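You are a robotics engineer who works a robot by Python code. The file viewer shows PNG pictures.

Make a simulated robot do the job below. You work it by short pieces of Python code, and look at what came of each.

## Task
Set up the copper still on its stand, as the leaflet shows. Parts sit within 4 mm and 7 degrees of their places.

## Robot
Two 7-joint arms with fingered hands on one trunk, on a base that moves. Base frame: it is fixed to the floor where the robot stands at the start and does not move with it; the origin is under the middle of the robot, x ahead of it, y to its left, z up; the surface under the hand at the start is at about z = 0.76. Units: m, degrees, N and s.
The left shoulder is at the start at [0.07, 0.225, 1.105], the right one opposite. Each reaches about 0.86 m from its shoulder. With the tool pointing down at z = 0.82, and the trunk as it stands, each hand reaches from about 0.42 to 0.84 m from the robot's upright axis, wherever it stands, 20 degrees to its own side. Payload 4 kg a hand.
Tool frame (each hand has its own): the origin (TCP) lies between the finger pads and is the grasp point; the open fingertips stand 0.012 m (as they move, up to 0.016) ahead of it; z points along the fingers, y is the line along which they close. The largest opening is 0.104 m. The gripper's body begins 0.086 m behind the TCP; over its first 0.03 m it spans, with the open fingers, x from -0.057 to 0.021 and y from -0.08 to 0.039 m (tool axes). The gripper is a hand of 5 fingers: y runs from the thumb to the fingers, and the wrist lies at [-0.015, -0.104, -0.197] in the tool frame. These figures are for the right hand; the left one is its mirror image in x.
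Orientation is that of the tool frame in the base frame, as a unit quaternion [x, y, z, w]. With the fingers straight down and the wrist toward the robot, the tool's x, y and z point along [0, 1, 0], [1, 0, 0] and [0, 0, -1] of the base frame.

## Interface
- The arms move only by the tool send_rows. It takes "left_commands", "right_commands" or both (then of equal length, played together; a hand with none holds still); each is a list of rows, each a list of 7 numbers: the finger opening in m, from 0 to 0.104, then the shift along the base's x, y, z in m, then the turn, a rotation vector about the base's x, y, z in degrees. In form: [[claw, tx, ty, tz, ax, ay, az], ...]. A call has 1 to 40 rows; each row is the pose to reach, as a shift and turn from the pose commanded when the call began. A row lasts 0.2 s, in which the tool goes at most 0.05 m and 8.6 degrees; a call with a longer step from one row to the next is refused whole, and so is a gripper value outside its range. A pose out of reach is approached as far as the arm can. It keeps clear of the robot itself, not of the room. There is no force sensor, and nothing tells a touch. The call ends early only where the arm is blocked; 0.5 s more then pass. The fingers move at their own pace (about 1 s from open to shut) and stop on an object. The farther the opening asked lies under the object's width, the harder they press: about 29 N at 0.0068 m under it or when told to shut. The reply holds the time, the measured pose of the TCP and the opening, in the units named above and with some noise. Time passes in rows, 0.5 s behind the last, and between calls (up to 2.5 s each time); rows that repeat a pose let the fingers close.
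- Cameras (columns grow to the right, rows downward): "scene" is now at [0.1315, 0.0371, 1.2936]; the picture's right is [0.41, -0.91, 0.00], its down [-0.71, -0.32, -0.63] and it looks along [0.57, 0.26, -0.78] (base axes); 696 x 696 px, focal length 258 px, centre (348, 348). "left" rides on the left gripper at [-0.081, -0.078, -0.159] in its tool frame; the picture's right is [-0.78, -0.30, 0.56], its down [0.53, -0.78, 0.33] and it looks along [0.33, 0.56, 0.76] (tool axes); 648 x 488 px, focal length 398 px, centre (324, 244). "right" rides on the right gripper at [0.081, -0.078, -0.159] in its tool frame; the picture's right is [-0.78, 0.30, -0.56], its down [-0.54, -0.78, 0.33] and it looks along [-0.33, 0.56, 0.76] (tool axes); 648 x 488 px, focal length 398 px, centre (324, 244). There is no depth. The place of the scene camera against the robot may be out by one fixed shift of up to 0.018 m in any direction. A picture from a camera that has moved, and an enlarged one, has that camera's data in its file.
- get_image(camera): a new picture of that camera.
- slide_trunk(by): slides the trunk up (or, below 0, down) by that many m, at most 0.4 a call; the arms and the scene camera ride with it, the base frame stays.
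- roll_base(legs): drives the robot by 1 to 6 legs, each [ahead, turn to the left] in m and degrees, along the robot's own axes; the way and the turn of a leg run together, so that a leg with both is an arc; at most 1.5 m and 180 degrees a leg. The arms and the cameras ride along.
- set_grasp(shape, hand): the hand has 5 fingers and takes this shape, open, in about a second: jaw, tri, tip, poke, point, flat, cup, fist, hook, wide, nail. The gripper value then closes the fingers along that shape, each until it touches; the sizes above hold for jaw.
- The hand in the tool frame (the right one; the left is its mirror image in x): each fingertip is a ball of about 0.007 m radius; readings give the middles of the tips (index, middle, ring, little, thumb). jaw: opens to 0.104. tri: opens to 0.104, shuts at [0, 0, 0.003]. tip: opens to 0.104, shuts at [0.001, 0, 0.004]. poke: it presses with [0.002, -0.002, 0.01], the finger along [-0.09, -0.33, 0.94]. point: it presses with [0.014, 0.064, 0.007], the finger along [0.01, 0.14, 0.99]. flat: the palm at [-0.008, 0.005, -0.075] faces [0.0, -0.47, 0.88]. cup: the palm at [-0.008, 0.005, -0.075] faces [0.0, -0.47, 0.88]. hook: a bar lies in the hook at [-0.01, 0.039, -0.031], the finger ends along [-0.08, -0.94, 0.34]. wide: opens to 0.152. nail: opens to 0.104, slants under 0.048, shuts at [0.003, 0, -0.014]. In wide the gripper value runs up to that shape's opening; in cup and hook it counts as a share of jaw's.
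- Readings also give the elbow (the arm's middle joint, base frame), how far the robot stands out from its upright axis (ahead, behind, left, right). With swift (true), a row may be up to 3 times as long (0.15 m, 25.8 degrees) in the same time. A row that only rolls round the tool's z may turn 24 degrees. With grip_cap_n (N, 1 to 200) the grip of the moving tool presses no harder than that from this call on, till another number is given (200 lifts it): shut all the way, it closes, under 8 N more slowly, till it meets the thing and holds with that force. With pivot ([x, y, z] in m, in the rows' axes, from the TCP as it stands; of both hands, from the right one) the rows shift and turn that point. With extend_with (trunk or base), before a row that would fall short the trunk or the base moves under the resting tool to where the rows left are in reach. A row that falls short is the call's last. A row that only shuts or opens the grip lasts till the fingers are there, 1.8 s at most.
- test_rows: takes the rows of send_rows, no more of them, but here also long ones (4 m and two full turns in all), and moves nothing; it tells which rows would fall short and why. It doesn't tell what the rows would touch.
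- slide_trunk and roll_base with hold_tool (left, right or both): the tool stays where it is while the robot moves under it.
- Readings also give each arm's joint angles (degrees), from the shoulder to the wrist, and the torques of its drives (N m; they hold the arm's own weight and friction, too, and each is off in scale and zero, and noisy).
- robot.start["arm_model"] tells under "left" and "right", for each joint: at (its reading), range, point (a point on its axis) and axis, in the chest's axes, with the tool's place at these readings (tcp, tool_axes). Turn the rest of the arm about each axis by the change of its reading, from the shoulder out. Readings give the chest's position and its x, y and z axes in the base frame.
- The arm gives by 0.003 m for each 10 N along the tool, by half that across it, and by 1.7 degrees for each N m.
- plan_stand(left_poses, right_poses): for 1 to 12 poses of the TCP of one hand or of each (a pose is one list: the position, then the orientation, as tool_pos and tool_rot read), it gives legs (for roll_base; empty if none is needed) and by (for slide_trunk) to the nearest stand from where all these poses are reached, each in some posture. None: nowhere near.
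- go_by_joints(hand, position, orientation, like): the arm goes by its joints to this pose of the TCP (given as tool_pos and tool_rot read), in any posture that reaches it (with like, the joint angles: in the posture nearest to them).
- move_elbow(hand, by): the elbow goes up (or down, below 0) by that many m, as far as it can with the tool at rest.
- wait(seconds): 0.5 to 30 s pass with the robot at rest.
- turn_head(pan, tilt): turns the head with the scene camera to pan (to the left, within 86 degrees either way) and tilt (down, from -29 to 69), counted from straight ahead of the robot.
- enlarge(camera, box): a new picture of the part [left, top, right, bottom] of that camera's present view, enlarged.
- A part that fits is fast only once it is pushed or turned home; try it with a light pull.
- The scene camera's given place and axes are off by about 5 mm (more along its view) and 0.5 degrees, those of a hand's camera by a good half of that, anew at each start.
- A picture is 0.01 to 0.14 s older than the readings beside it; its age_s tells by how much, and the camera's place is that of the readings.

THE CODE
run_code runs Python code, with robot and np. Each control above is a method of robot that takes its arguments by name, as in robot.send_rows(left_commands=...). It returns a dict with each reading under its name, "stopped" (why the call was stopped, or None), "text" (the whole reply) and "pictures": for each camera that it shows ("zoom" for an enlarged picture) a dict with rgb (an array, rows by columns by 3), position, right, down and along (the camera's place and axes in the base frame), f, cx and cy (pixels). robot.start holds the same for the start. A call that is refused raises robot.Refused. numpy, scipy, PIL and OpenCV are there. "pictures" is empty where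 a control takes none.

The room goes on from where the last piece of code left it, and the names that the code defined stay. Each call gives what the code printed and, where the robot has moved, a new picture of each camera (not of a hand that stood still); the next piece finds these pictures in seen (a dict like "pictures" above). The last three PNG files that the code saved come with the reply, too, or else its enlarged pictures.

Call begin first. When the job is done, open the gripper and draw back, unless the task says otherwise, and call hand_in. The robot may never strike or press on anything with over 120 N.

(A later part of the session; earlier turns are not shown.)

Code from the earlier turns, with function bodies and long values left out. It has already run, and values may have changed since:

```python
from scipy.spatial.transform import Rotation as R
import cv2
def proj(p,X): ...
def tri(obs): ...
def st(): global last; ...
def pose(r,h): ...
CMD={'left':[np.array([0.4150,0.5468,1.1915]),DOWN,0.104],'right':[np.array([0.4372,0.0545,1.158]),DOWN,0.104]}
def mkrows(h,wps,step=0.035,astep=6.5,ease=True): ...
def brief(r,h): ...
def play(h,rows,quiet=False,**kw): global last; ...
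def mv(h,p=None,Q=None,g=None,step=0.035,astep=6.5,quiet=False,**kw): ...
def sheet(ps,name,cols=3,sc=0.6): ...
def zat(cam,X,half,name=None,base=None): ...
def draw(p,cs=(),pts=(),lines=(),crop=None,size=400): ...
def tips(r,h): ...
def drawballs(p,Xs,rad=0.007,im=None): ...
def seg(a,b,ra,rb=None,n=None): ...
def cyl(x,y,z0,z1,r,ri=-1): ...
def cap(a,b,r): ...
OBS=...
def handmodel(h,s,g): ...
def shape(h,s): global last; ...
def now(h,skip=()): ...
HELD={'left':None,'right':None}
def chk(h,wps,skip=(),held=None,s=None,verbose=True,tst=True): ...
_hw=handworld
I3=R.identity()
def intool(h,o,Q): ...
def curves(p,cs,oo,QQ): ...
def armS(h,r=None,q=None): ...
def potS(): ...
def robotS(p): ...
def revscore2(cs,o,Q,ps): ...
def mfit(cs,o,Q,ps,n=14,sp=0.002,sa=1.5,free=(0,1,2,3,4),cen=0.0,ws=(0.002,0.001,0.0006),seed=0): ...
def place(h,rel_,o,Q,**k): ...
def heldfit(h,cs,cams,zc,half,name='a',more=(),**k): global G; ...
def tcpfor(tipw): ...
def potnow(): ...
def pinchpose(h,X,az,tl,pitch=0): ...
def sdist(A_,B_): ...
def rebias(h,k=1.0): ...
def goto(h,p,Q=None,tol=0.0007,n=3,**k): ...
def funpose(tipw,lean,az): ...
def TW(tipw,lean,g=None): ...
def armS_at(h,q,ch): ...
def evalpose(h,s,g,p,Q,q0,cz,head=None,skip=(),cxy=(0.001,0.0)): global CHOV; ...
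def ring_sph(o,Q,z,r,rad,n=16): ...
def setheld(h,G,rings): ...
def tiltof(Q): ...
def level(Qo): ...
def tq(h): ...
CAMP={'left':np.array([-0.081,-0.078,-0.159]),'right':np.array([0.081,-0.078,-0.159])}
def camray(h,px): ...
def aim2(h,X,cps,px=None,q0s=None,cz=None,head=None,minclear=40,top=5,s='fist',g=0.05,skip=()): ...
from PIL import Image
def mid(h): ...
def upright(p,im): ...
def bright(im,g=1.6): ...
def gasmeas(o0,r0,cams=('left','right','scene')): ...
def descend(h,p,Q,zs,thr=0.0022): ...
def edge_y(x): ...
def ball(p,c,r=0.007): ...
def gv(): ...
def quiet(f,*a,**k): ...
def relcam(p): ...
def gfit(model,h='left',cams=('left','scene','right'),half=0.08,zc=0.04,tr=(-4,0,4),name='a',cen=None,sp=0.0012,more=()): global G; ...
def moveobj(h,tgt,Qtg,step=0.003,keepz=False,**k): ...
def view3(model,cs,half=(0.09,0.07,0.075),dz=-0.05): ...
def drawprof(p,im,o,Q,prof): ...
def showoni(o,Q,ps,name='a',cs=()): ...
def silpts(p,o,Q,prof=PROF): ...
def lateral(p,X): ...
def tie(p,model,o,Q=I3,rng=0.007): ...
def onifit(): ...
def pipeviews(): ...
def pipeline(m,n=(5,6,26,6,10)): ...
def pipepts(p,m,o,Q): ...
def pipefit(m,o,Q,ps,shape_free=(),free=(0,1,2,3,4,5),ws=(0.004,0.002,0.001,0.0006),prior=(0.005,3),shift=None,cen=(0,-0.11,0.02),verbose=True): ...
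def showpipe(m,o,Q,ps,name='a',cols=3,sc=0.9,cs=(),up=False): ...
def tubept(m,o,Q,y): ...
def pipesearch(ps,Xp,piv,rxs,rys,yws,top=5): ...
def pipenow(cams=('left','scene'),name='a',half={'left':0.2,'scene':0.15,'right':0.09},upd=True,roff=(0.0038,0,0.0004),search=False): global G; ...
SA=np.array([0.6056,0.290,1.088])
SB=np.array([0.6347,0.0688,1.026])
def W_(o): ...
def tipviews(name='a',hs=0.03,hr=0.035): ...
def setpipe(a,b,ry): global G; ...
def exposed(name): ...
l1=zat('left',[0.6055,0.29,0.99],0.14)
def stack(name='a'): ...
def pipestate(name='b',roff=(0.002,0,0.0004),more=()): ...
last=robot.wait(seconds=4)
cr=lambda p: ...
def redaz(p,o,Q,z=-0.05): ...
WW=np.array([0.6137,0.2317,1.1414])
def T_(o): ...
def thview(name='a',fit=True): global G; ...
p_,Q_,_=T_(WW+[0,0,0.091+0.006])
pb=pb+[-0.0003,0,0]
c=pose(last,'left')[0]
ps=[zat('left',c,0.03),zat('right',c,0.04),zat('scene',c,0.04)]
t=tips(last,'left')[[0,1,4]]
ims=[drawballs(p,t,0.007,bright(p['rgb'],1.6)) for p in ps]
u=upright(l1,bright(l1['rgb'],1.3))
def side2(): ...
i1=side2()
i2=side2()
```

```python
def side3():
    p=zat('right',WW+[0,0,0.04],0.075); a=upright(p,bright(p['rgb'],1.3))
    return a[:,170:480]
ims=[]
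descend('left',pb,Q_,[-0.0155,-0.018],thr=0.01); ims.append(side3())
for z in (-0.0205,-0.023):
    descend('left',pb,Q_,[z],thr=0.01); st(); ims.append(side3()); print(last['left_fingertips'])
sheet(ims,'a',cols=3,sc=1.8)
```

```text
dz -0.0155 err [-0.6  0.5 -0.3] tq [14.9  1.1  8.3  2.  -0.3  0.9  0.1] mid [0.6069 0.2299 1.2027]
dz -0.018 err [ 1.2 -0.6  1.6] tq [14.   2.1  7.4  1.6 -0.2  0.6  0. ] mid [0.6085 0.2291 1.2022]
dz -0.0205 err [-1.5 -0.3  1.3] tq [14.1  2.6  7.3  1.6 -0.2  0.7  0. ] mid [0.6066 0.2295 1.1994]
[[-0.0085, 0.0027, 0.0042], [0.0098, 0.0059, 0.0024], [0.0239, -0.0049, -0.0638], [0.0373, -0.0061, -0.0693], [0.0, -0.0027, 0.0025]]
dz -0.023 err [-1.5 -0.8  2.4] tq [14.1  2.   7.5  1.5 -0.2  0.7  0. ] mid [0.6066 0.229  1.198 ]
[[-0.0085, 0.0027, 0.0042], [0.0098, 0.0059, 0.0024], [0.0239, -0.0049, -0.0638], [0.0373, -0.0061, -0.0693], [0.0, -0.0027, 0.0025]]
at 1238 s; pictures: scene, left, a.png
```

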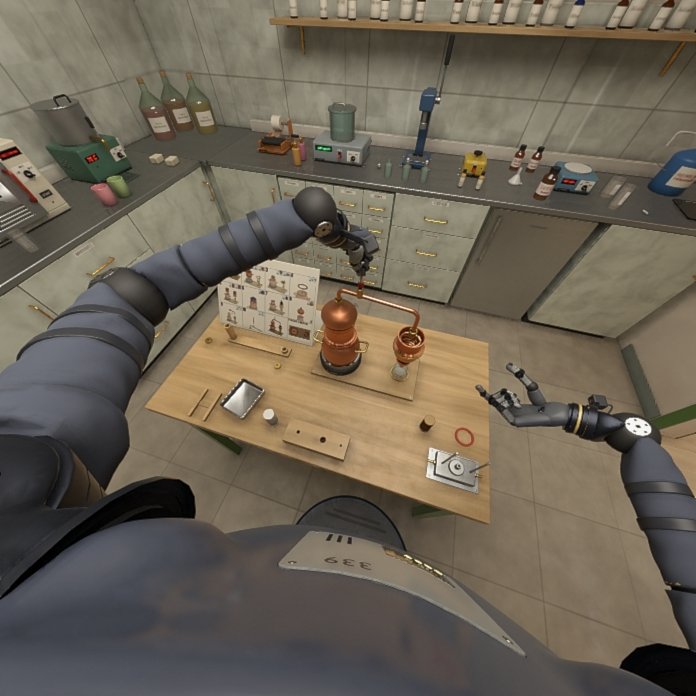

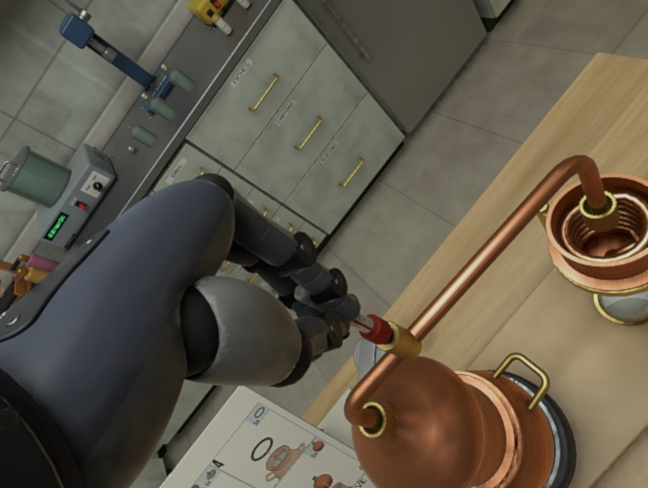

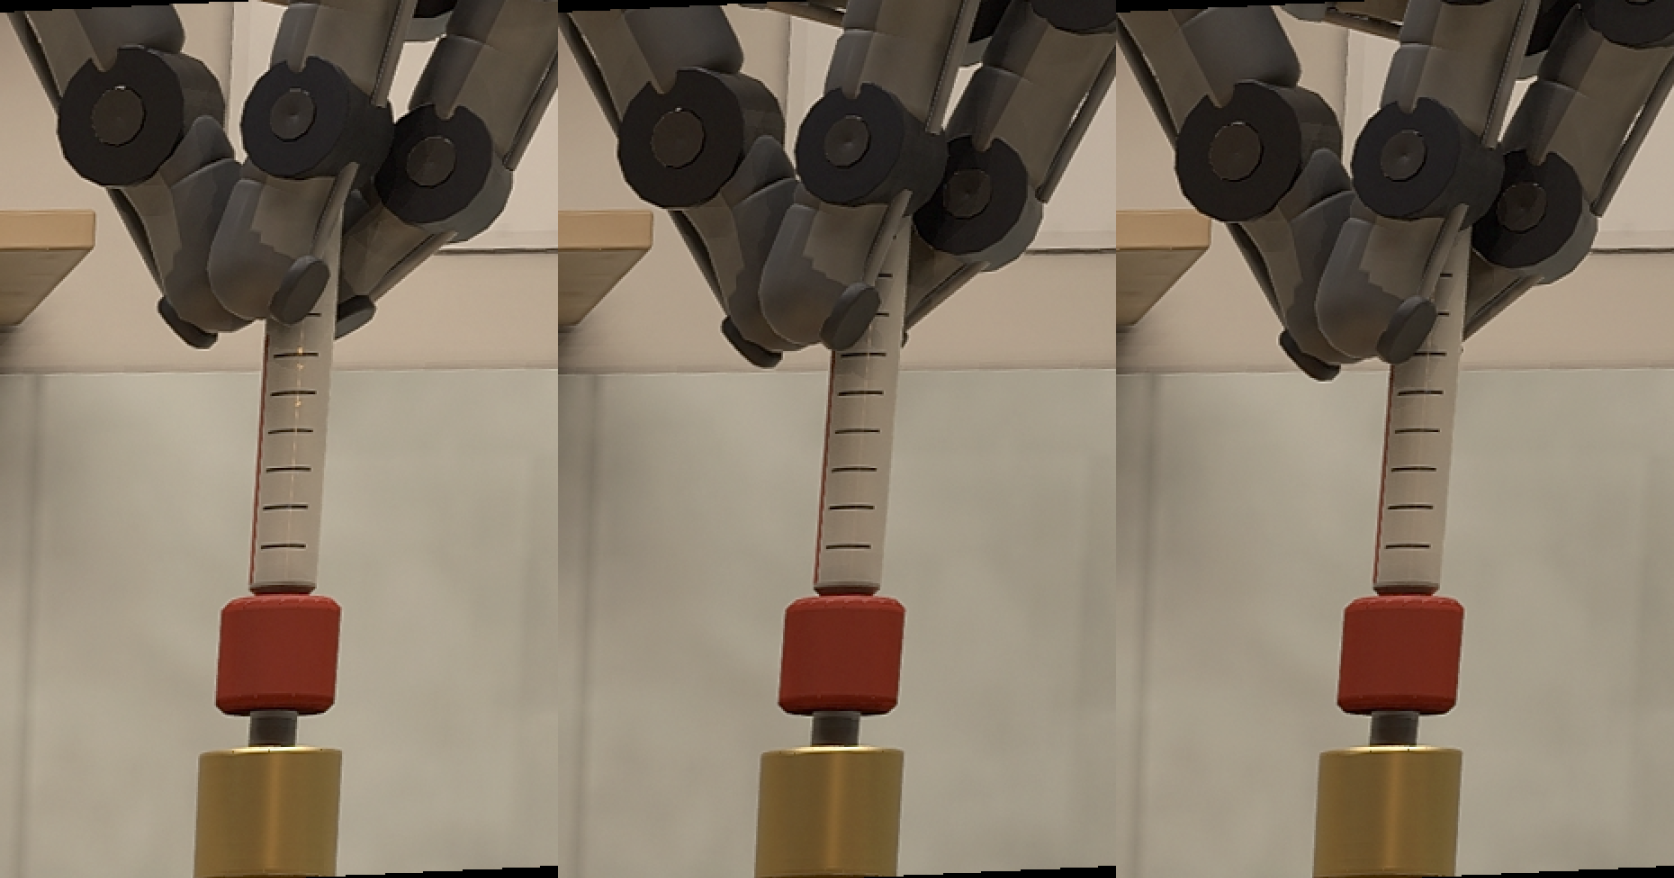

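```python
descend('left',pb,Q_,[-0.021],thr=0.01)
print(CAMP)
```

```text
dz -0.021 err [ 0.7 -1.   0.7] tq [15.9  2.6  8.6  2.  -0.2  0.8  0.1] mid [0.6088 0.2288 1.1983]
{'left': array([-0.081, -0.078, -0.159]), 'right': array([ 0.081, -0.078, -0.159])}
at 1239 s; pictures: scene
```

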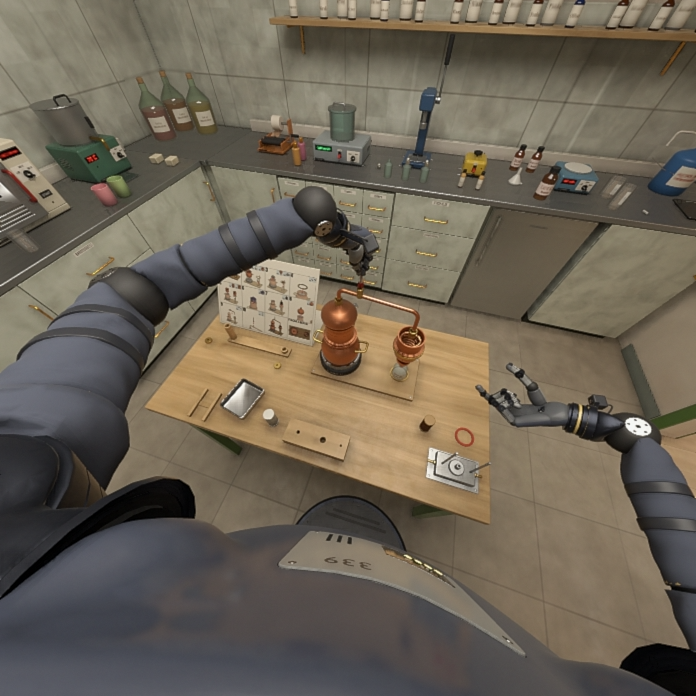

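```python
shape('right','point'); st(); print(last['right_fingertips'],last['right_finger_gap']); brief(last,'left')
_handmodel0=handmodel
def handmodel(h,s,g):
    if s not in('point','poke','fist'): return _handmodel0(h,s,g)
    S=[]; mcp=[[0.010,0.029,-0.070],[-0.010,0.031,-0.073],[-0.029,0.028,-0.075],[-0.046,0.022,-0.080]]
    ft=np.array(last[h+'_fingertips'])*([-1,1,1] if h=='left' else 1)
    for k in range(4):
        m=np.array(mcp[k])
        if k==0 and s=='point':
            t=ft[0]; dip=t-0.02*np.array([0.01,0.14,0.99]); pip=(m+dip)/2+[0,0.006,0]
            S+=[seg(m,pip,0.010),seg(pip,dip,0.009,0.0085),seg(dip,t,0.0078,0.007)]
        elif k==0 and s=='poke':
            t=ft[0]; dip=t-0.02*np.array([-0.09,-0.33,0.94]); pip=(m+dip)/2+[0,0.01,0]
            S+=[seg(m,pip,0.010),seg(pip,dip,0.009,0.0085),seg(dip,t,0.0078,0.007)]
        else:
            pip=m+[0.002,-0.002,0.044]; dip=pip+[0,-0.024,0]; S+=[seg(m,pip,0.011),seg(pip,dip,0.010),seg(dip,ft[k],0.009)]
    b=np.array([0.002,-0.032,-0.088]); m=np.array([0.002,-0.036,-0.045]); S+=[seg(b,m,0.017,0.015),seg(m,ft[4],0.012,0.009)]
    for x_ in [0.006,-0.017,-0.040]: S.append(seg([x_,0.018,-0.082],[x_*0.8-0.003,-0.04,-0.122],0.018,0.021))
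    S.append(seg([-0.015,-0.062,-0.141],[-0.015,-0.104,-0.197],0.042,0.048))
    S.append(np.array([[0.086,-0.086,-0.170,0.028]])); S.append(seg([0.02,-0.07,-0.15],[0.08,-0.086,-0.175],0.012))
    S=np.vstack(S)
    if h=='left': S[:,0]*=-1
    return S
print(_hw.__globals__ is globals())
SL=np.vstack([_hw('left','tri',0.002,*pose(last,'left')),armS('left')])
OBS['LH']=[cap(s[:3],s[:3]+1e-5,s[3]) for s in SL[::2]]
dD=np.array([0.966,-0.259,0]); ROD=np.array([0.6150,0.2318,1.171])
OBS['therm']=[cyl(ROD[0],ROD[1],1.14,1.222,0.0043),cyl(ROD[0],ROD[1],1.14,1.16,0.0075)]
fd=np.array([0.01,0.14,0.99]); fd/=np.linalg.norm(fd); tipR=np.array(last['right_fingertips'][0]); cpt=tipR-0.007*fd
q0=np.array(last['right_joint angles']); res=[]
for az in (65,75,85):
    for el in (-15,0,10):
        d=np.array([np.cos(np.radians(az))*np.cos(np.radians(el)),np.sin(np.radians(az))*np.cos(np.radians(el)),np.sin(np.radians(el))])
        Q0=R.align_vectors([d,[0,0,-1]],[fd,[0,1,0]],weights=[1000,1])[0]
        for ro in (-90,-70,-50,-30,-10,10):
            Q=R.from_rotvec(d*np.radians(ro))*Q0; p=ROD+0.014*dD-Q.apply(cpt)
            q,err,mg,chd,ca,el_=evalpose('right','point',0.104,p,Q,q0,last['chest position'][2],skip=('therm',))
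            res.append((az,el,ro,p,Q,q,err,mg,chd[:3],ca[:1]))
            if err<0.001 and mg>8: print(az,el,ro,np.round(p,3),np.round(q).astype(int),round(mg),chd[:3],ca[:1],'cam',np.round(p+Q.apply(CAMP['right']),2))
```

```text
[[0.0142, 0.0626, -0.0001], [-0.0097, -0.0069, -0.0566], [-0.0246, -0.0103, -0.0634], [-0.0371, -0.0101, -0.0672], [0.0182, 0.0311, -0.0257]] 0.0959
left pos [0.6095 0.233  1.2019] err mm [ 0.6 -0.9  0.8] deg [ 0.14 -0.19 -0.09] gap 0.0 q [68.0, 38.5, -64.7, 95.1, 52.4, -65.4, 28.8] trunk 1.4207 stop None
True
65 -15 -90 [0.57  0.249 1.158] [ 23  -5 -43  88 -20 -37 115] 18 [(7, 'LH'), (17, 'pipe'), (76, 'onion')] [(119, 'LH')] cam [0.46 0.15 1.28]
65 -15 -70 [0.571 0.255 1.179] [ 27  -7 -42  91 -11 -52 124] 16 [(-5, 'LH'), (22, 'pipe'), (83, 'onion')] [(74, 'LH')] cam [0.49 0.14 1.32]
65 -15 -50 [0.58  0.257 1.199] [ 31 -10 -39  90   0 -64 134] 13 [(-5, 'LH'), (22, 'pipe'), (88, 'onion')] [(31, 'LH')] cam [0.53 0.13 1.34]
65 -15 -30 [0.594 0.256 1.216] [ 37 -12 -34  87  10 -73 144] 11 [(-11, 'LH'), (22, 'pipe'), (88, 'onion')] [(0, 'LH')] cam [0.57 0.11 1.35]
65 -15 -10 [0.612 0.251 1.228] [ 42 -14 -27  81  21 -79 154] 9 [(-11, 'LH'), (22, 'pipe'), (88, 'onion')] [(5, 'LH')] cam [0.62 0.09 1.34]
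65 0 -70 [0.571 0.253 1.179] [ 17 -11 -34  87 -15 -29 123] 12 [(6, 'LH'), (18, 'pipe'), (70, 'onion')] [(125, 'LH')] cam [0.48 0.11 1.28]
65 0 -50 [0.576 0.25  1.2  ] [ 21 -11 -34  91  -1 -44 130] 12 [(0, 'LH'), (23, 'pipe'), (84, 'onion')] [(85, 'LH')] cam [0.52 0.09 1.3 ]
65 0 -30 [0.589 0.245 1.218] [ 26 -11 -30  92  12 -55 139] 12 [(-4, 'LH'), (23, 'pipe'), (89, 'onion')] [(57, 'LH')] cam [0.56 0.07 1.31]
65 0 -10 [0.605 0.237 1.23 ] [ 31 -12 -24  89  26 -64 147] 11 [(-1, 'LH'), (23, 'pipe'), (89, 'onion')] [(53, 'LH')] cam [0.6  0.05 1.3 ]
65 0 10 [0.625 0.228 1.235] [ 36 -12 -18  82  39 -70 155] 11 [(0, 'LH'), (23, 'pipe'), (89, 'onion')] [(76, 'LH')] cam [0.64 0.04 1.27]
65 10 -50 [0.574 0.246 1.199] [ 16 -12 -30  89   3 -29 125] 11 [(5, 'LH'), (20, 'pipe'), (77, 'onion')] [(120, 'LH')] cam [0.51 0.08 1.27]
65 10 -30 [0.585 0.238 1.217] [ 21 -11 -28  92  18 -42 133] 12 [(1, 'LH'), (20, 'pipe'), (90, 'onion')] [(94, 'LH')] cam [0.55 0.06 1.28]
65 10 -10 [0.601 0.228 1.228] [ 26 -10 -23  90  33 -52 141] 13 [(3, 'LH'), (20, 'pipe'), (90, 'onion')] [(89, 'LH')] cam [0.59 0.04 1.27]
65 10 10 [0.62  0.218 1.233] [ 32  -8 -19  84  48 -59 149] 15 [(4, 'LH'), (20, 'pipe'), (90, 'onion')] [(106, 'LH')] cam [0.63 0.02 1.24]
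75 -15 -90 [0.567 0.239 1.158] [ 26   2 -43  89   2 -31  99] 25 [(11, 'LH'), (18, 'pipe'), (80, 'onion')] [(127, 'LH')] cam [0.48 0.12 1.28]
75 -15 -70 [0.568 0.245 1.179] [ 29  -1 -42  92   7 -48 113] 22 [(3, 'LH'), (22, 'pipe'), (87, 'onion')] [(83, 'LH')] cam [0.51 0.12 1.32]
75 -15 -50 [0.575 0.248 1.199] [ 34  -4 -39  91  15 -61 125] 19 [(-5, 'LH'), (22, 'pipe'), (87, 'onion')] [(44, 'LH')] cam [0.55 0.11 1.34]
75 -15 -30 [0.589 0.249 1.216] [ 40  -6 -35  86  25 -71 137] 17 [(-9, 'LH'), (22, 'pipe'), (87, 'onion')] [(21, 'LH')] cam [0.6  0.1  1.35]
75 -15 -10 [0.608 0.248 1.228] [ 47  -7 -31  78  37 -77 148] 16 [(-11, 'LH'), (22, 'pipe'), (87, 'onion')] [(31, 'LH')] cam [0.64 0.09 1.34]
75 -15 10 [0.629 0.243 1.233] [ 54  -6 -31  67  51 -78 158] 14 [(-12, 'LH'), (22, 'pipe'), (87, 'onion')] [(66, 'LH')] cam [0.68 0.07 1.31]
75 0 -90 [0.568 0.242 1.157] [ 19  -4 -36  81  11  -9  87] 19 [(11, 'pipe'), (15, 'LH'), (63, 'onion')] [(148, 'pipe')] cam [0.47 0.09 1.24]
75 0 -70 [0.567 0.243 1.179] [ 21  -3 -36  88  11 -27 107] 20 [(8, 'LH'), (20, 'pipe'), (77, 'onion')] [(133, 'LH')] cam [0.5  0.09 1.28]
75 0 -50 [0.573 0.241 1.2  ] [ 25  -4 -34  91  20 -43 119] 19 [(1, 'LH'), (23, 'pipe'), (89, 'onion')] [(97, 'LH')] cam [0.54 0.08 1.3 ]
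75 0 -30 [0.586 0.238 1.218] [ 31  -4 -31  90  30 -55 130] 19 [(-2, 'LH'), (23, 'pipe'), (89, 'onion')] [(75, 'LH')] cam [0.59 0.06 1.31]
75 0 -10 [0.604 0.233 1.23 ] [ 37  -4 -27  84  43 -64 140] 19 [(-1, 'LH'), (23, 'pipe'), (89, 'onion')] [(76, 'LH')] cam [0.63 0.05 1.3 ]
75 0 10 [0.625 0.227 1.235] [ 45  -1 -28  75  60 -66 150] 22 [(1, 'LH'), (23, 'pipe'), (89, 'onion')] [(101, 'LH')] cam [0.67 0.04 1.27]
75 10 -90 [0.569 0.245 1.157] [ 22  -2 -41  73  36   8  71] 21 [(7, 'pipe'), (17, 'LH'), (52, 'onion')] [(140, 'cup')] cam [0.47 0.09 1.21]
75 10 -70 [0.567 0.241 1.178] [ 19  -4 -35  83  23 -13  97] 19 [(12, 'LH'), (16, 'pipe'), (68, 'onion')] [(152, 'pipe')] cam [0.5  0.07 1.24]
75 10 -50 [0.572 0.236 1.199] [ 22  -3 -33  89  28 -29 112] 20 [(5, 'LH'), (21, 'pipe'), (85, 'onion')] [(131, 'LH')] cam [0.54 0.06 1.27]
75 10 -30 [0.584 0.23  1.217] [ 26  -3 -30  89  39 -43 123] 20 [(3, 'LH'), (21, 'pipe'), (90, 'onion')] [(110, 'LH')] cam [0.58 0.04 1.28]
75 10 -10 [0.602 0.223 1.228] [ 33  -1 -28  85  52 -52 134] 22 [(5, 'LH'), (21, 'pipe'), (90, 'onion')] [(110, 'LH')] cam [0.63 0.03 1.27]
75 10 10 [0.622 0.217 1.233] [ 41   4 -32  76  73 -54 143] 27 [(5, 'LH'), (21, 'pipe'), (90, 'onion')] [(129, 'LH')] cam [0.67 0.03 1.24]
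85 -15 -90 [0.566 0.228 1.158] [ 31   8 -45  87  28 -27  81] 31 [(11, 'LH'), (18, 'pipe'), (84, 'onion')] [(141, 'LH')] cam [0.5  0.09 1.28]
85 -15 -70 [0.566 0.234 1.179] [ 34   6 -44  91  27 -44 101] 29 [(3, 'LH'), (22, 'pipe'), (87, 'onion')] [(98, 'LH')] cam [0.53 0.1  1.32]
85 -15 -50 [0.573 0.239 1.199] [ 39   3 -42  89  33 -58 116] 26 [(-5, 'LH'), (22, 'pipe'), (87, 'onion')] [(63, 'LH')] cam [0.57 0.1  1.34]
85 -15 -30 [0.586 0.242 1.216] [ 46   1 -40  83  43 -67 130] 24 [(-7, 'LH'), (22, 'pipe'), (87, 'onion')] [(46, 'LH')] cam [0.62 0.1  1.35]
85 -15 -10 [0.605 0.244 1.228] [ 55   1 -42  73  57 -71 142] 24 [(-11, 'LH'), (22, 'pipe'), (87, 'onion')] [(57, 'LH')] cam [0.66 0.09 1.34]
85 -15 10 [0.627 0.243 1.233] [ 65   2 -49  59  78 -71 150] 22 [(-12, 'LH'), (22, 'pipe'), (87, 'onion')] [(90, 'LH')] cam [0.7  0.08 1.31]
85 0 -90 [0.567 0.232 1.157] [ 29   8 -49  79  55  -5  62] 31 [(12, 'pipe'), (16, 'LH'), (67, 'onion')] [(124, 'pipe')] cam [0.5  0.07 1.24]
85 0 -70 [0.566 0.232 1.179] [ 28   6 -41  86  38 -25  92] 29 [(8, 'LH'), (21, 'pipe'), (81, 'onion')] [(144, 'pipe')] cam [0.53 0.07 1.28]
85 0 -50 [0.572 0.231 1.2  ] [ 31   4 -38  89  41 -41 108] 27 [(2, 'LH'), (23, 'pipe'), (88, 'onion')] [(113, 'LH')] cam [0.57 0.06 1.3 ]
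85 0 -30 [0.585 0.23  1.218] [ 38   4 -36  86  51 -53 122] 27 [(0, 'LH'), (23, 'pipe'), (88, 'onion')] [(96, 'LH')] cam [0.61 0.06 1.31]
85 0 -10 [0.604 0.229 1.23 ] [ 46   5 -38  78  65 -59 133] 28 [(-1, 'LH'), (23, 'pipe'), (88, 'onion')] [(101, 'LH')] cam [0.66 0.06 1.3 ]
85 0 10 [0.625 0.227 1.235] [ 56   7 -44  65  85 -62 140] 30 [(2, 'LH'), (23, 'pipe'), (88, 'onion')] [(126, 'LH')] cam [0.7  0.05 1.27]
85 10 -90 [0.567 0.234 1.157] [ 40  12 -70  71  67  20  71] 35 [(7, 'pipe'), (17, 'LH'), (56, 'onion')] [(115, 'pipe')] cam [0.5  0.06 1.21]
85 10 -70 [0.565 0.231 1.178] [ 28   7 -46  81  61 -10  76] 30 [(12, 'LH'), (17, 'pipe'), (73, 'onion')] [(129, 'pipe')] cam [0.53 0.05 1.24]
85 10 -50 [0.572 0.226 1.199] [ 29   6 -40  86  55 -28  99] 29 [(7, 'LH'), (22, 'pipe'), (89, 'onion')] [(140, 'pipe')] cam [0.57 0.04 1.27]
85 10 -30 [0.585 0.222 1.217] [ 34   6 -37  84  62 -41 114] 29 [(5, 'LH'), (22, 'pipe'), (89, 'onion')] [(129, 'LH')] cam [0.61 0.04 1.28]
85 10 -10 [0.603 0.218 1.228] [ 42   8 -38  78  76 -49 124] 31 [(6, 'LH'), (22, 'pipe'), (89, 'onion')] [(132, 'LH')] cam [0.66 0.04 1.27]
85 10 10 [0.624 0.216 1.233] [ 50   7 -40  65  93 -57 129] 30 [(7, 'LH'), (22, 'pipe'), (89, 'onion')] [(146, 'pipe')] cam [0.7  0.04 1.24]
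at 1241 s; pictures: scene, right
```

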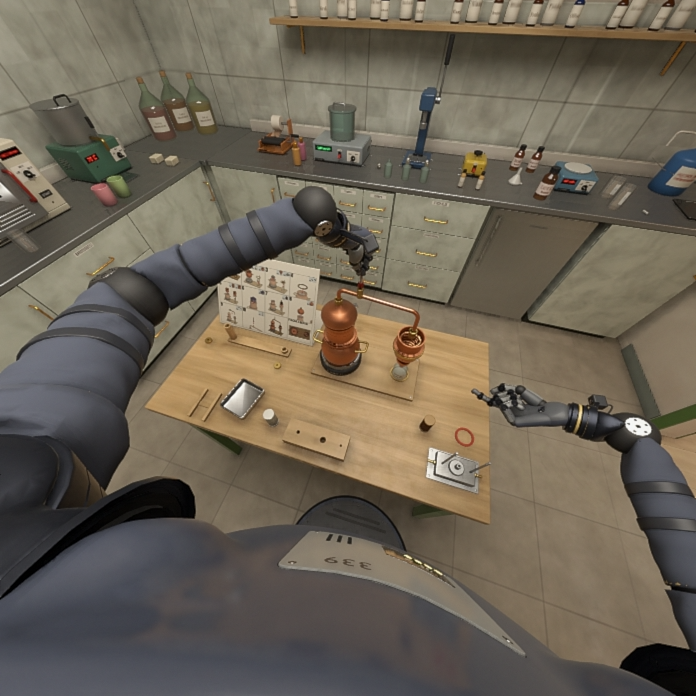

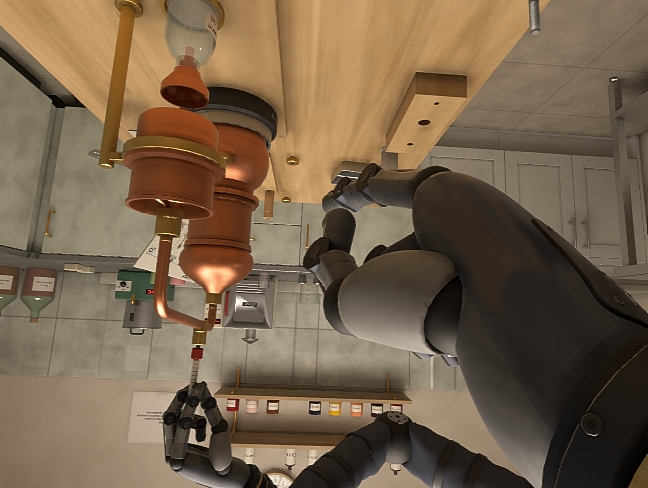

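```python
az,el,ro=78,-14,-90
d=np.array([np.cos(np.radians(az))*np.cos(np.radians(el)),np.sin(np.radians(az))*np.cos(np.radians(el)),np.sin(np.radians(el))])
QR=R.from_rotvec(d*np.radians(ro))*R.align_vectors([d,[0,0,-1]],[fd,[0,1,0]],weights=[1000,1])[0]
cpt=tipR-0.005*fd
pR=ROD+0.0125*dD-QR.apply(cpt); print(pR,QR.as_matrix().round(2))
HELD['right']=None; CMD['right'][2]=0.096
wpR=[([0.51,-0.10,1.17],CMD['right'][1],None),([0.53,0.02,1.22],QR,None),(pR+0.012*dD-0.07*d+[0,0,0.005],QR,None),(pR+0.012*dD,QR,None),(pR,QR,None)]
chk('right',wpR)
```

```text
[0.565  0.2345 1.1581] [[ 0.05  1.    0.06]
 [ 0.25 -0.07  0.97]
 [ 0.97 -0.03 -0.25]]
[ 0.51 -0.1   1.17] hand [(152, 'fixture'), (178, 'cup'), (187, 'coil')] arm [(226, 'fixture')] held [] ik 0.0 [  3  44  -6 107 105 -64 142]
[0.53 0.02 1.22] hand [(127, 'pipe'), (164, 'coil'), (164, 'cup')] arm [(251, 'fixture')] held [] ik 0.0 [ 13  36 -27 121  38 -34  86]
[0.562 0.165 1.18 ] hand [(43, 'LH'), (49, 'pipe'), (58, 'therm')] arm [(169, 'LH')] held [] ik 0.0 [ 22  11 -36 101  21 -34  85]
[0.577 0.231 1.158] hand [(8, 'LH'), (11, 'therm'), (14, 'pipe')] arm [(135, 'LH')] held [] ik 0.0 [ 25   1 -38  87  15 -29  84]
[0.565 0.234 1.158] hand [(1, 'therm'), (11, 'LH'), (21, 'pipe')] arm [(135, 'LH')] held [] ik 0.0 [ 23   0 -38  89  13 -30  84]
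every row is in reach
at 1241 s; pictures: scene
```

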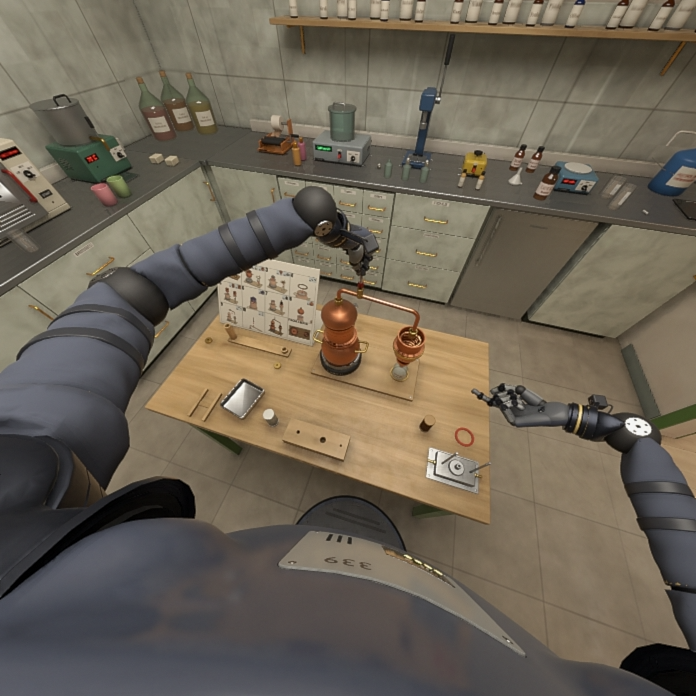

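```python
CMD['right'][2]=0.104
play('right',mkrows('right',wpR[:2],step=0.02,astep=4)); brief(last,'left')
mv('right',*wpR[2],step=0.015); st(); brief(last,'left'); now('right'); print(tips(last,'right')[0],tq('left'))
cc=np.array([0.615,0.20,1.17])
ps=[zat('scene',cc,0.09),zat('right',ROD,0.06),zat('left',cc,0.08)]
t=tips(last,'right')[[0,4]]
sheet([drawballs(p,t,0.007,bright(p['rgb'],1.3)) for p in ps],'a',cols=3,sc=0.9)
```

```text
right pos [0.5311 0.0193 1.2206] err mm [ 1.1 -0.7  0.6] deg [-0.11 -0.01  0.24] gap 0.0959 q [13.3, 36.3, -26.2, 120.7, 39.2, -34.0, 84.9] trunk 1.4207 stop None
left pos [0.6095 0.2333 1.2018] err mm [ 0.6 -0.6  0.7] deg [ 0.14 -0.19 -0.09] gap 0.0 q [68.0, 38.5, -64.7, 95.1, 52.4, -65.4, 28.8] trunk 1.4207 stop None
right pos [0.5622 0.1651 1.1802] err mm [-0.2  0.2  0.1] deg [-0.22  0.01  0.36] gap 0.0959 q [21.4, 10.6, -35.3, 100.8, 21.8, -34.3, 83.0] trunk 1.421 stop None
left pos [0.6095 0.2333 1.2018] err mm [ 0.6 -0.6  0.7] deg [ 0.14 -0.19 -0.09] gap 0.0 q [68.1, 38.4, -64.6, 95.1, 52.4, -65.5, 28.8] trunk 1.421 stop None
right hand [(43, 'LH'), (49, 'pipe'), (57, 'therm'), (124, 'coil')] arm [(168, 'LH'), (189, 'fixture')] elbow [0.2464, -0.2376, 1.1239]
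[0.6252 0.1638 1.1919] [15.8   1.76  8.77  1.99 -0.22  0.96  0.04]
at 1254 s; pictures: scene, right, a.png
```

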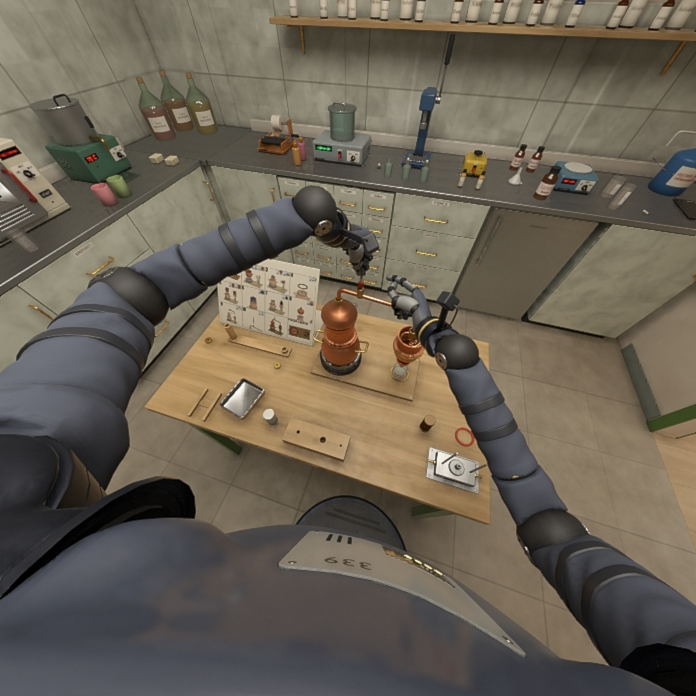

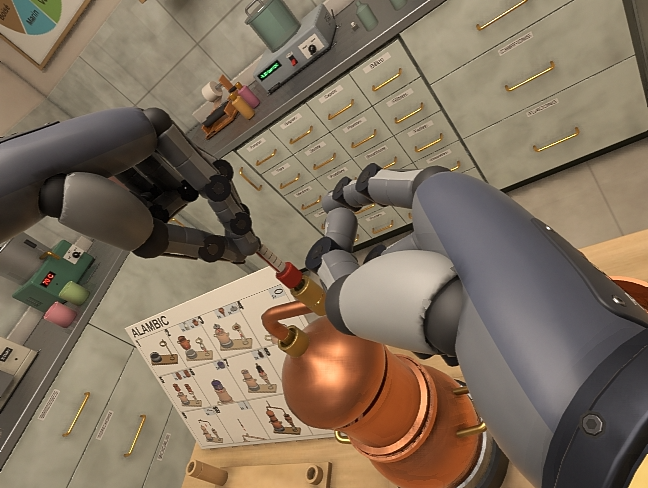

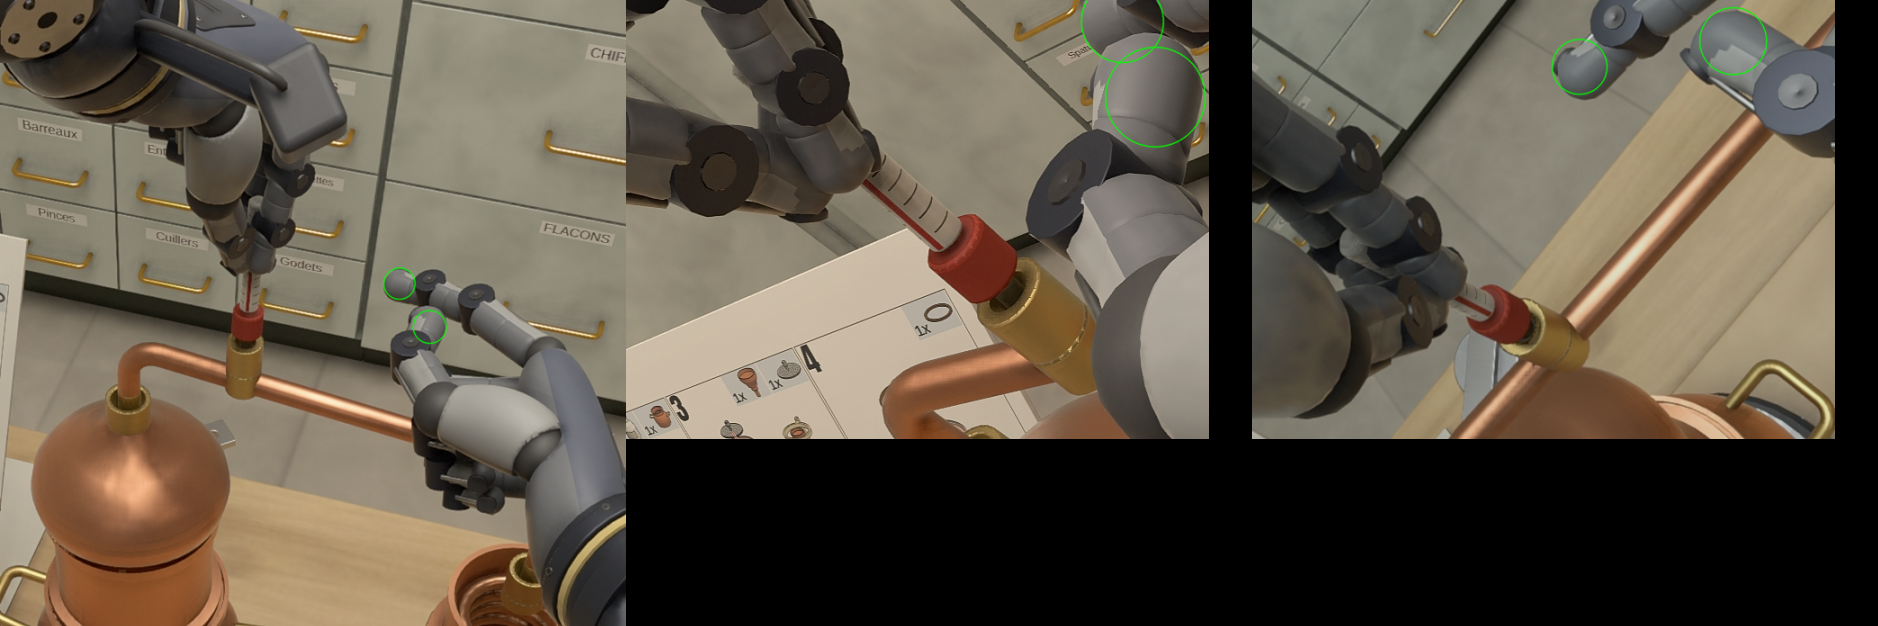

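```python
X,e=tri([(ps[0],450,383),(ps[2],607,102),(ps[1],490,203)]); print(X,e,intool('right',X,I3)[0])
Xi,e=tri([(ps[0],479,308),(ps[2],402,18)]); print('index dip top',intool('right',Xi,I3)[0],e)
ipT=intool('right',X,I3)[0]-np.array([0.008,0,0.001])
_handmodel1=handmodel
def handmodel(h,s,g):
    S=_handmodel1(h,s,g)
    if s=='point' and h=='right':
        m=np.array([0.008,-0.018,-0.036])
        S=np.vstack([S,seg(np.array([0.002,-0.032,-0.088]),m,0.017,0.014),seg(m,ipT,0.011,0.011),seg(ipT,np.array(last['right_fingertips'][4]),0.010,0.008)])
    return S
pL,QL=pose(last,'left')
def LHobs(gs=((0.002,0),(0.028,-0.006))):
    SL=np.vstack([_hw('left','tri',g,pL+[0,0,dz],QL) for g,dz in gs]+[armS('left')]); return [cap(s[:3],s[:3]+1e-5,s[3]) for s in SL]
OBS['LH']=LHobs()
for az in (75,82):
  for el in (-16,-10):
    for ro in (-90,-100,-110):
      for zc in (1.171,1.168):
        d_=np.array([np.cos(np.radians(az))*np.cos(np.radians(el)),np.sin(np.radians(az))*np.cos(np.radians(el)),np.sin(np.radians(el))])
        Q=R.from_rotvec(d_*np.radians(ro))*R.align_vectors([d_,[0,0,-1]],[fd,[0,1,0]],weights=[1000,1])[0]; p=np.r_[ROD[:2],zc]+0.0125*dD-Q.apply(cpt)
        q,err,mg,chd,ca,el_=evalpose('right','point',0.104,p,Q,np.array(last['right_joint angles']),last['chest position'][2])
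        print(az,el,ro,zc,np.round(q).astype(int),chd[:3])
```

```text
[0.5696 0.1434 1.2102] [0.0014470815736946257, 0.0007547774746634841, 0.0016709144162063959] [ 0.024   0.0079 -0.0278]
index dip top [ 0.0216  0.0579 -0.0168] [0.0009554267702417323, 0.0009554267702419494]
75 -16 -90 1.171 [ 25   1 -42  90   3 -33  97] [(1, 'therm'), (4, 'LH'), (21, 'pipe')]
75 -16 -90 1.168 [ 25   1 -42  90   3 -33  97] [(1, 'therm'), (7, 'LH'), (19, 'pipe')]
75 -16 -100 1.171 [ 24   2 -42  88   3 -24  88] [(1, 'therm'), (4, 'LH'), (17, 'pipe')]
75 -16 -100 1.168 [ 24   2 -42  87   3 -24  88] [(1, 'therm'), (7, 'LH'), (16, 'pipe')]
75 -16 -110 1.171 [ 24   4 -42  84   6 -15  77] [(1, 'therm'), (4, 'LH'), (6, 'pipe')]
75 -16 -110 1.168 [ 24   3 -42  84   6 -15  77] [(1, 'therm'), (5, 'pipe'), (7, 'LH')]
75 -10 -90 1.171 [ 22  -1 -39  88   3 -24  95] [(1, 'therm'), (6, 'LH'), (18, 'pipe')]
75 -10 -90 1.168 [ 22  -1 -39  87   3 -24  95] [(1, 'therm'), (9, 'LH'), (17, 'pipe')]
75 -10 -100 1.171 [ 21   0 -39  84   5 -15  84] [(1, 'therm'), (6, 'LH'), (13, 'pipe')]
75 -10 -100 1.168 [ 21   0 -39  84   5 -15  84] [(1, 'therm'), (9, 'LH'), (12, 'pipe')]
75 -10 -110 1.171 [ 22   1 -40  80   9  -6  73] [(1, 'therm'), (3, 'pipe'), (6, 'LH')]
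75 -10 -110 1.168 [ 22   1 -40  79  10  -6  73] [(1, 'therm'), (3, 'pipe'), (9, 'LH')]
82 -16 -90 1.171 [ 29   6 -44  89  20 -30  87] [(1, 'therm'), (4, 'LH'), (22, 'pipe')]
82 -16 -90 1.168 [ 29   6 -44  89  20 -29  86] [(1, 'therm'), (7, 'LH'), (19, 'pipe')]
82 -16 -100 1.171 [ 29   8 -46  86  22 -21  77] [(1, 'therm'), (4, 'LH'), (12, 'pipe')]
82 -16 -100 1.168 [ 29   8 -46  86  22 -20  77] [(1, 'therm'), (7, 'LH'), (11, 'pipe')]
82 -16 -110 1.171 [ 32  11 -50  82  26 -10  69] [(1, 'pipe'), (1, 'therm'), (4, 'LH')]
82 -16 -110 1.168 [ 31  11 -50  81  26 -10  69] [(0, 'pipe'), (1, 'therm'), (7, 'LH')]
82 -10 -90 1.171 [ 27   6 -43  86  23 -22  84] [(1, 'therm'), (6, 'LH'), (20, 'pipe')]
82 -10 -90 1.168 [ 27   6 -43  86  23 -21  84] [(1, 'therm'), (9, 'LH'), (18, 'pipe')]
82 -10 -100 1.171 [ 28   8 -46  83  26 -12  75] [(1, 'therm'), (6, 'LH'), (9, 'pipe')]
82 -10 -100 1.168 [ 28   8 -46  82  26 -11  75] [(1, 'therm'), (9, 'LH'), (9, 'pipe')]
82 -10 -110 1.171 [ 31  10 -51  78  28  -1  69] [(-2, 'pipe'), (1, 'therm'), (6, 'LH')]
82 -10 -110 1.168 [ 31  10 -52  77  28  -1  69] [(-2, 'pipe'), (1, 'therm'), (9, 'LH')]
at 1254 s; pictures: none, as the robot has not moved
```

```python
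OBS['LH']=LHobs(((0.002,0),))
ROD=np.array([0.6150,0.2318,1.169]); pR=ROD+0.0125*dD-QR.apply(cpt)
chk('right',[(pR+0.010*dD,QR,None)],tst=False)
mv('right',pR+0.010*dD-0.025*d,QR,step=0.01,quiet=True); mv('right',pR+0.010*dD,QR,step=0.005); st()
def twoview(name='a'):
    ps=[zat('scene',ROD,0.05),zat('right',ROD,0.05),zat('left',ROD,0.05)]
    t=tips(last,'right')[[0]]; ims=[]
    for p in ps:
        im=drawballs(p,t,0.007,bright(p['rgb'],1.3))
        for Xo,ok,cl in curves(p,[((-0.008,0.04),0.0043,'sil'),(-0.0105,0.0075,'near')],ROD,I3):
            for q in proj(p,Xo[ok]+ROD): cv2.circle(im,(int((q[0]-.5)*16),int((q[1]-.5)*16)),13,(0,255,255),-1,cv2.LINE_AA,4)
        ims.append(im)
    ims[0]=cv2.resize(ims[0][130:566,130:566],(640,640),interpolation=cv2.INTER_CUBIC)
    sheet(ims,name,cols=3,sc=1); print('Rtip',t[0],'tqL',tq('left'),'tqR',tq('right')); return ps
ps=twoview()
```

```text
[0.575 0.232 1.156] hand [(10, 'therm'), (12, 'LH'), (15, 'pipe')] arm [(136, 'LH')] held [] ik 0.0 [ 24   0 -37  87  16 -29  82]
right pos [0.5751 0.2313 1.1558] err mm [ 0.5 -0.6 -0.3] deg [-0.11  0.09  0.11] gap 0.0959 q [24.4, 0.5, -37.3, 87.3, 16.0, -29.2, 82.2] trunk 1.4201 stop None
Rtip [0.638  0.2304 1.1672] tqL [15.88  1.68  8.88  1.93 -0.21  0.98  0.04] tqR [13.91 -5.07  1.9   5.68 -0.09  1.13 -0.09]
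at 1258 s; pictures: scene, right, a.png
```

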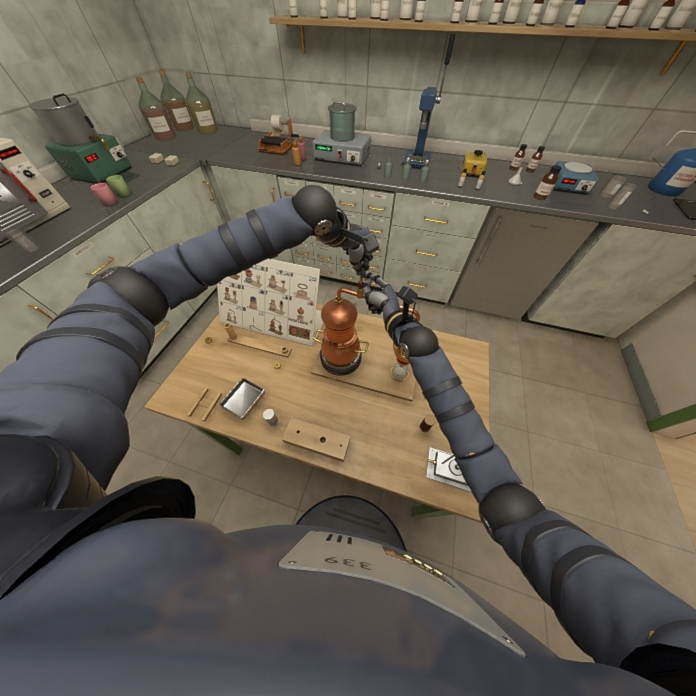

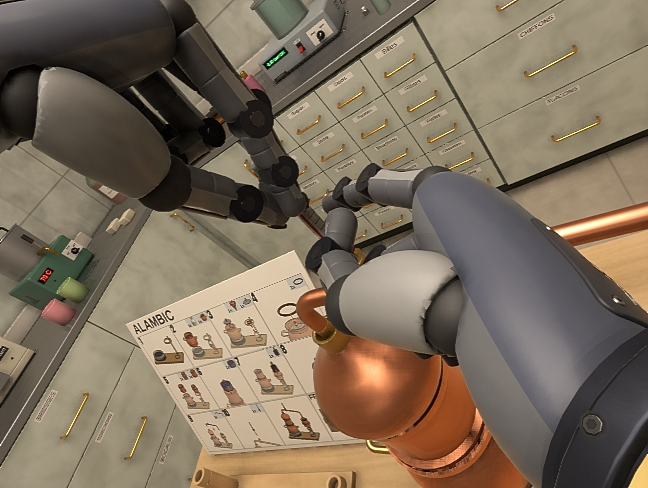

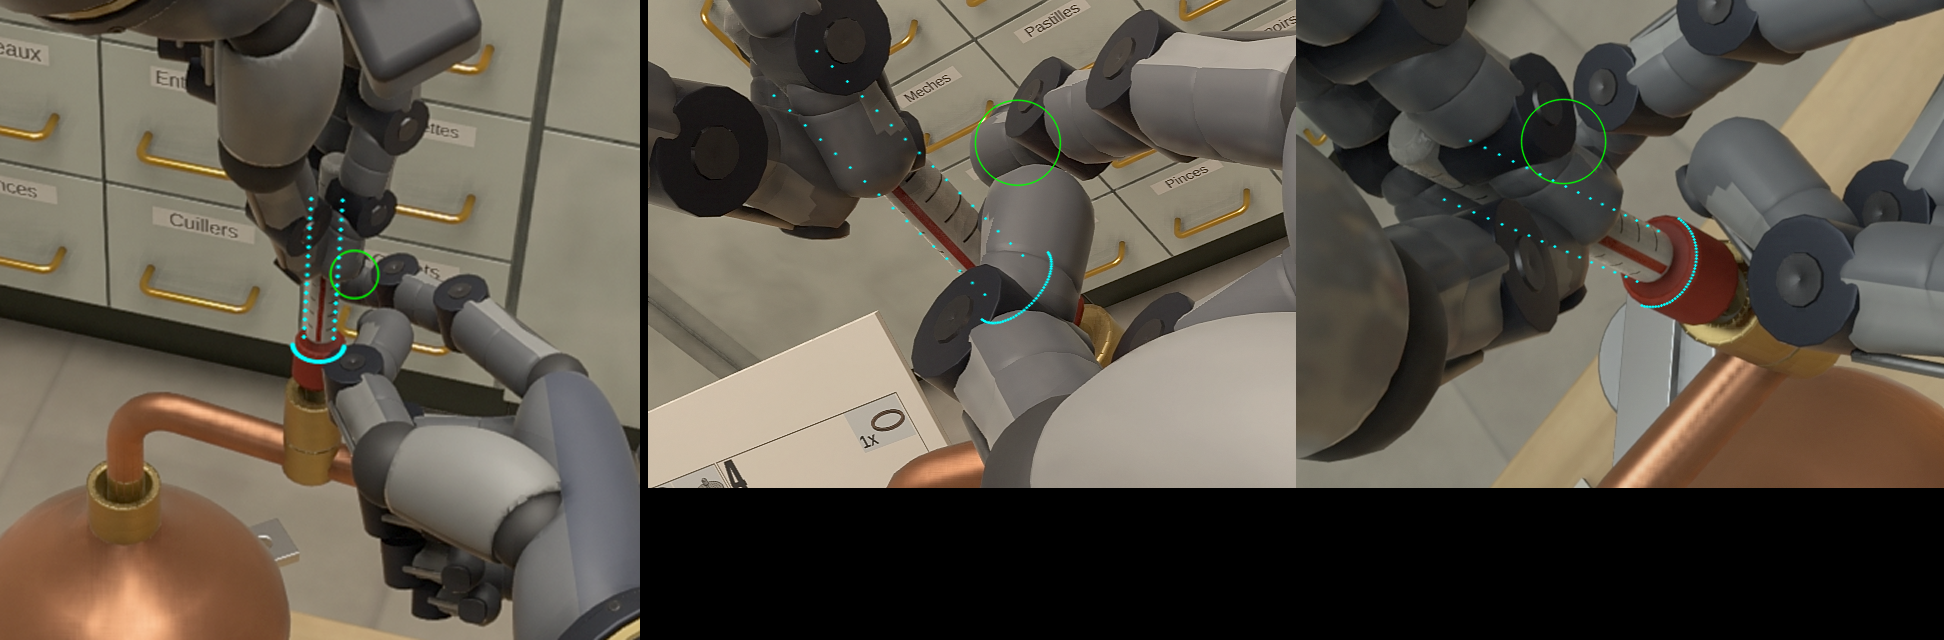

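```python
pR2=pR+[0,0,0.001]+0.001*d
mv('right',pR2+0.003*dD,QR,step=0.003,quiet=True); goto('right',pR2,QR,step=0.002,n=1); st()
t=tips(last,'right')[0]-ROD; print('along',t@dD,'across',t@np.array([0.259,0.966,0]))
ps=twoview()
```

```text
right pos [0.5649 0.2359 1.1592] err mm [-0.3  0.5  2.3] deg [-0.16  0.04  0.18] gap 0.0959 q [23.0, -0.5, -37.0, 89.1, 14.2, -30.4, 82.4] trunk 1.4201 stop None
along 0.01176162239322081 across 0.00643706744750364
Rtip [0.628  0.235  1.1708] tqL [15.92  1.63  8.85  1.9  -0.24  0.96  0.04] tqR [13.91 -4.96  2.01  5.97 -0.07  1.23  0.  ]
at 1262 s; pictures: scene, right, a.png
```

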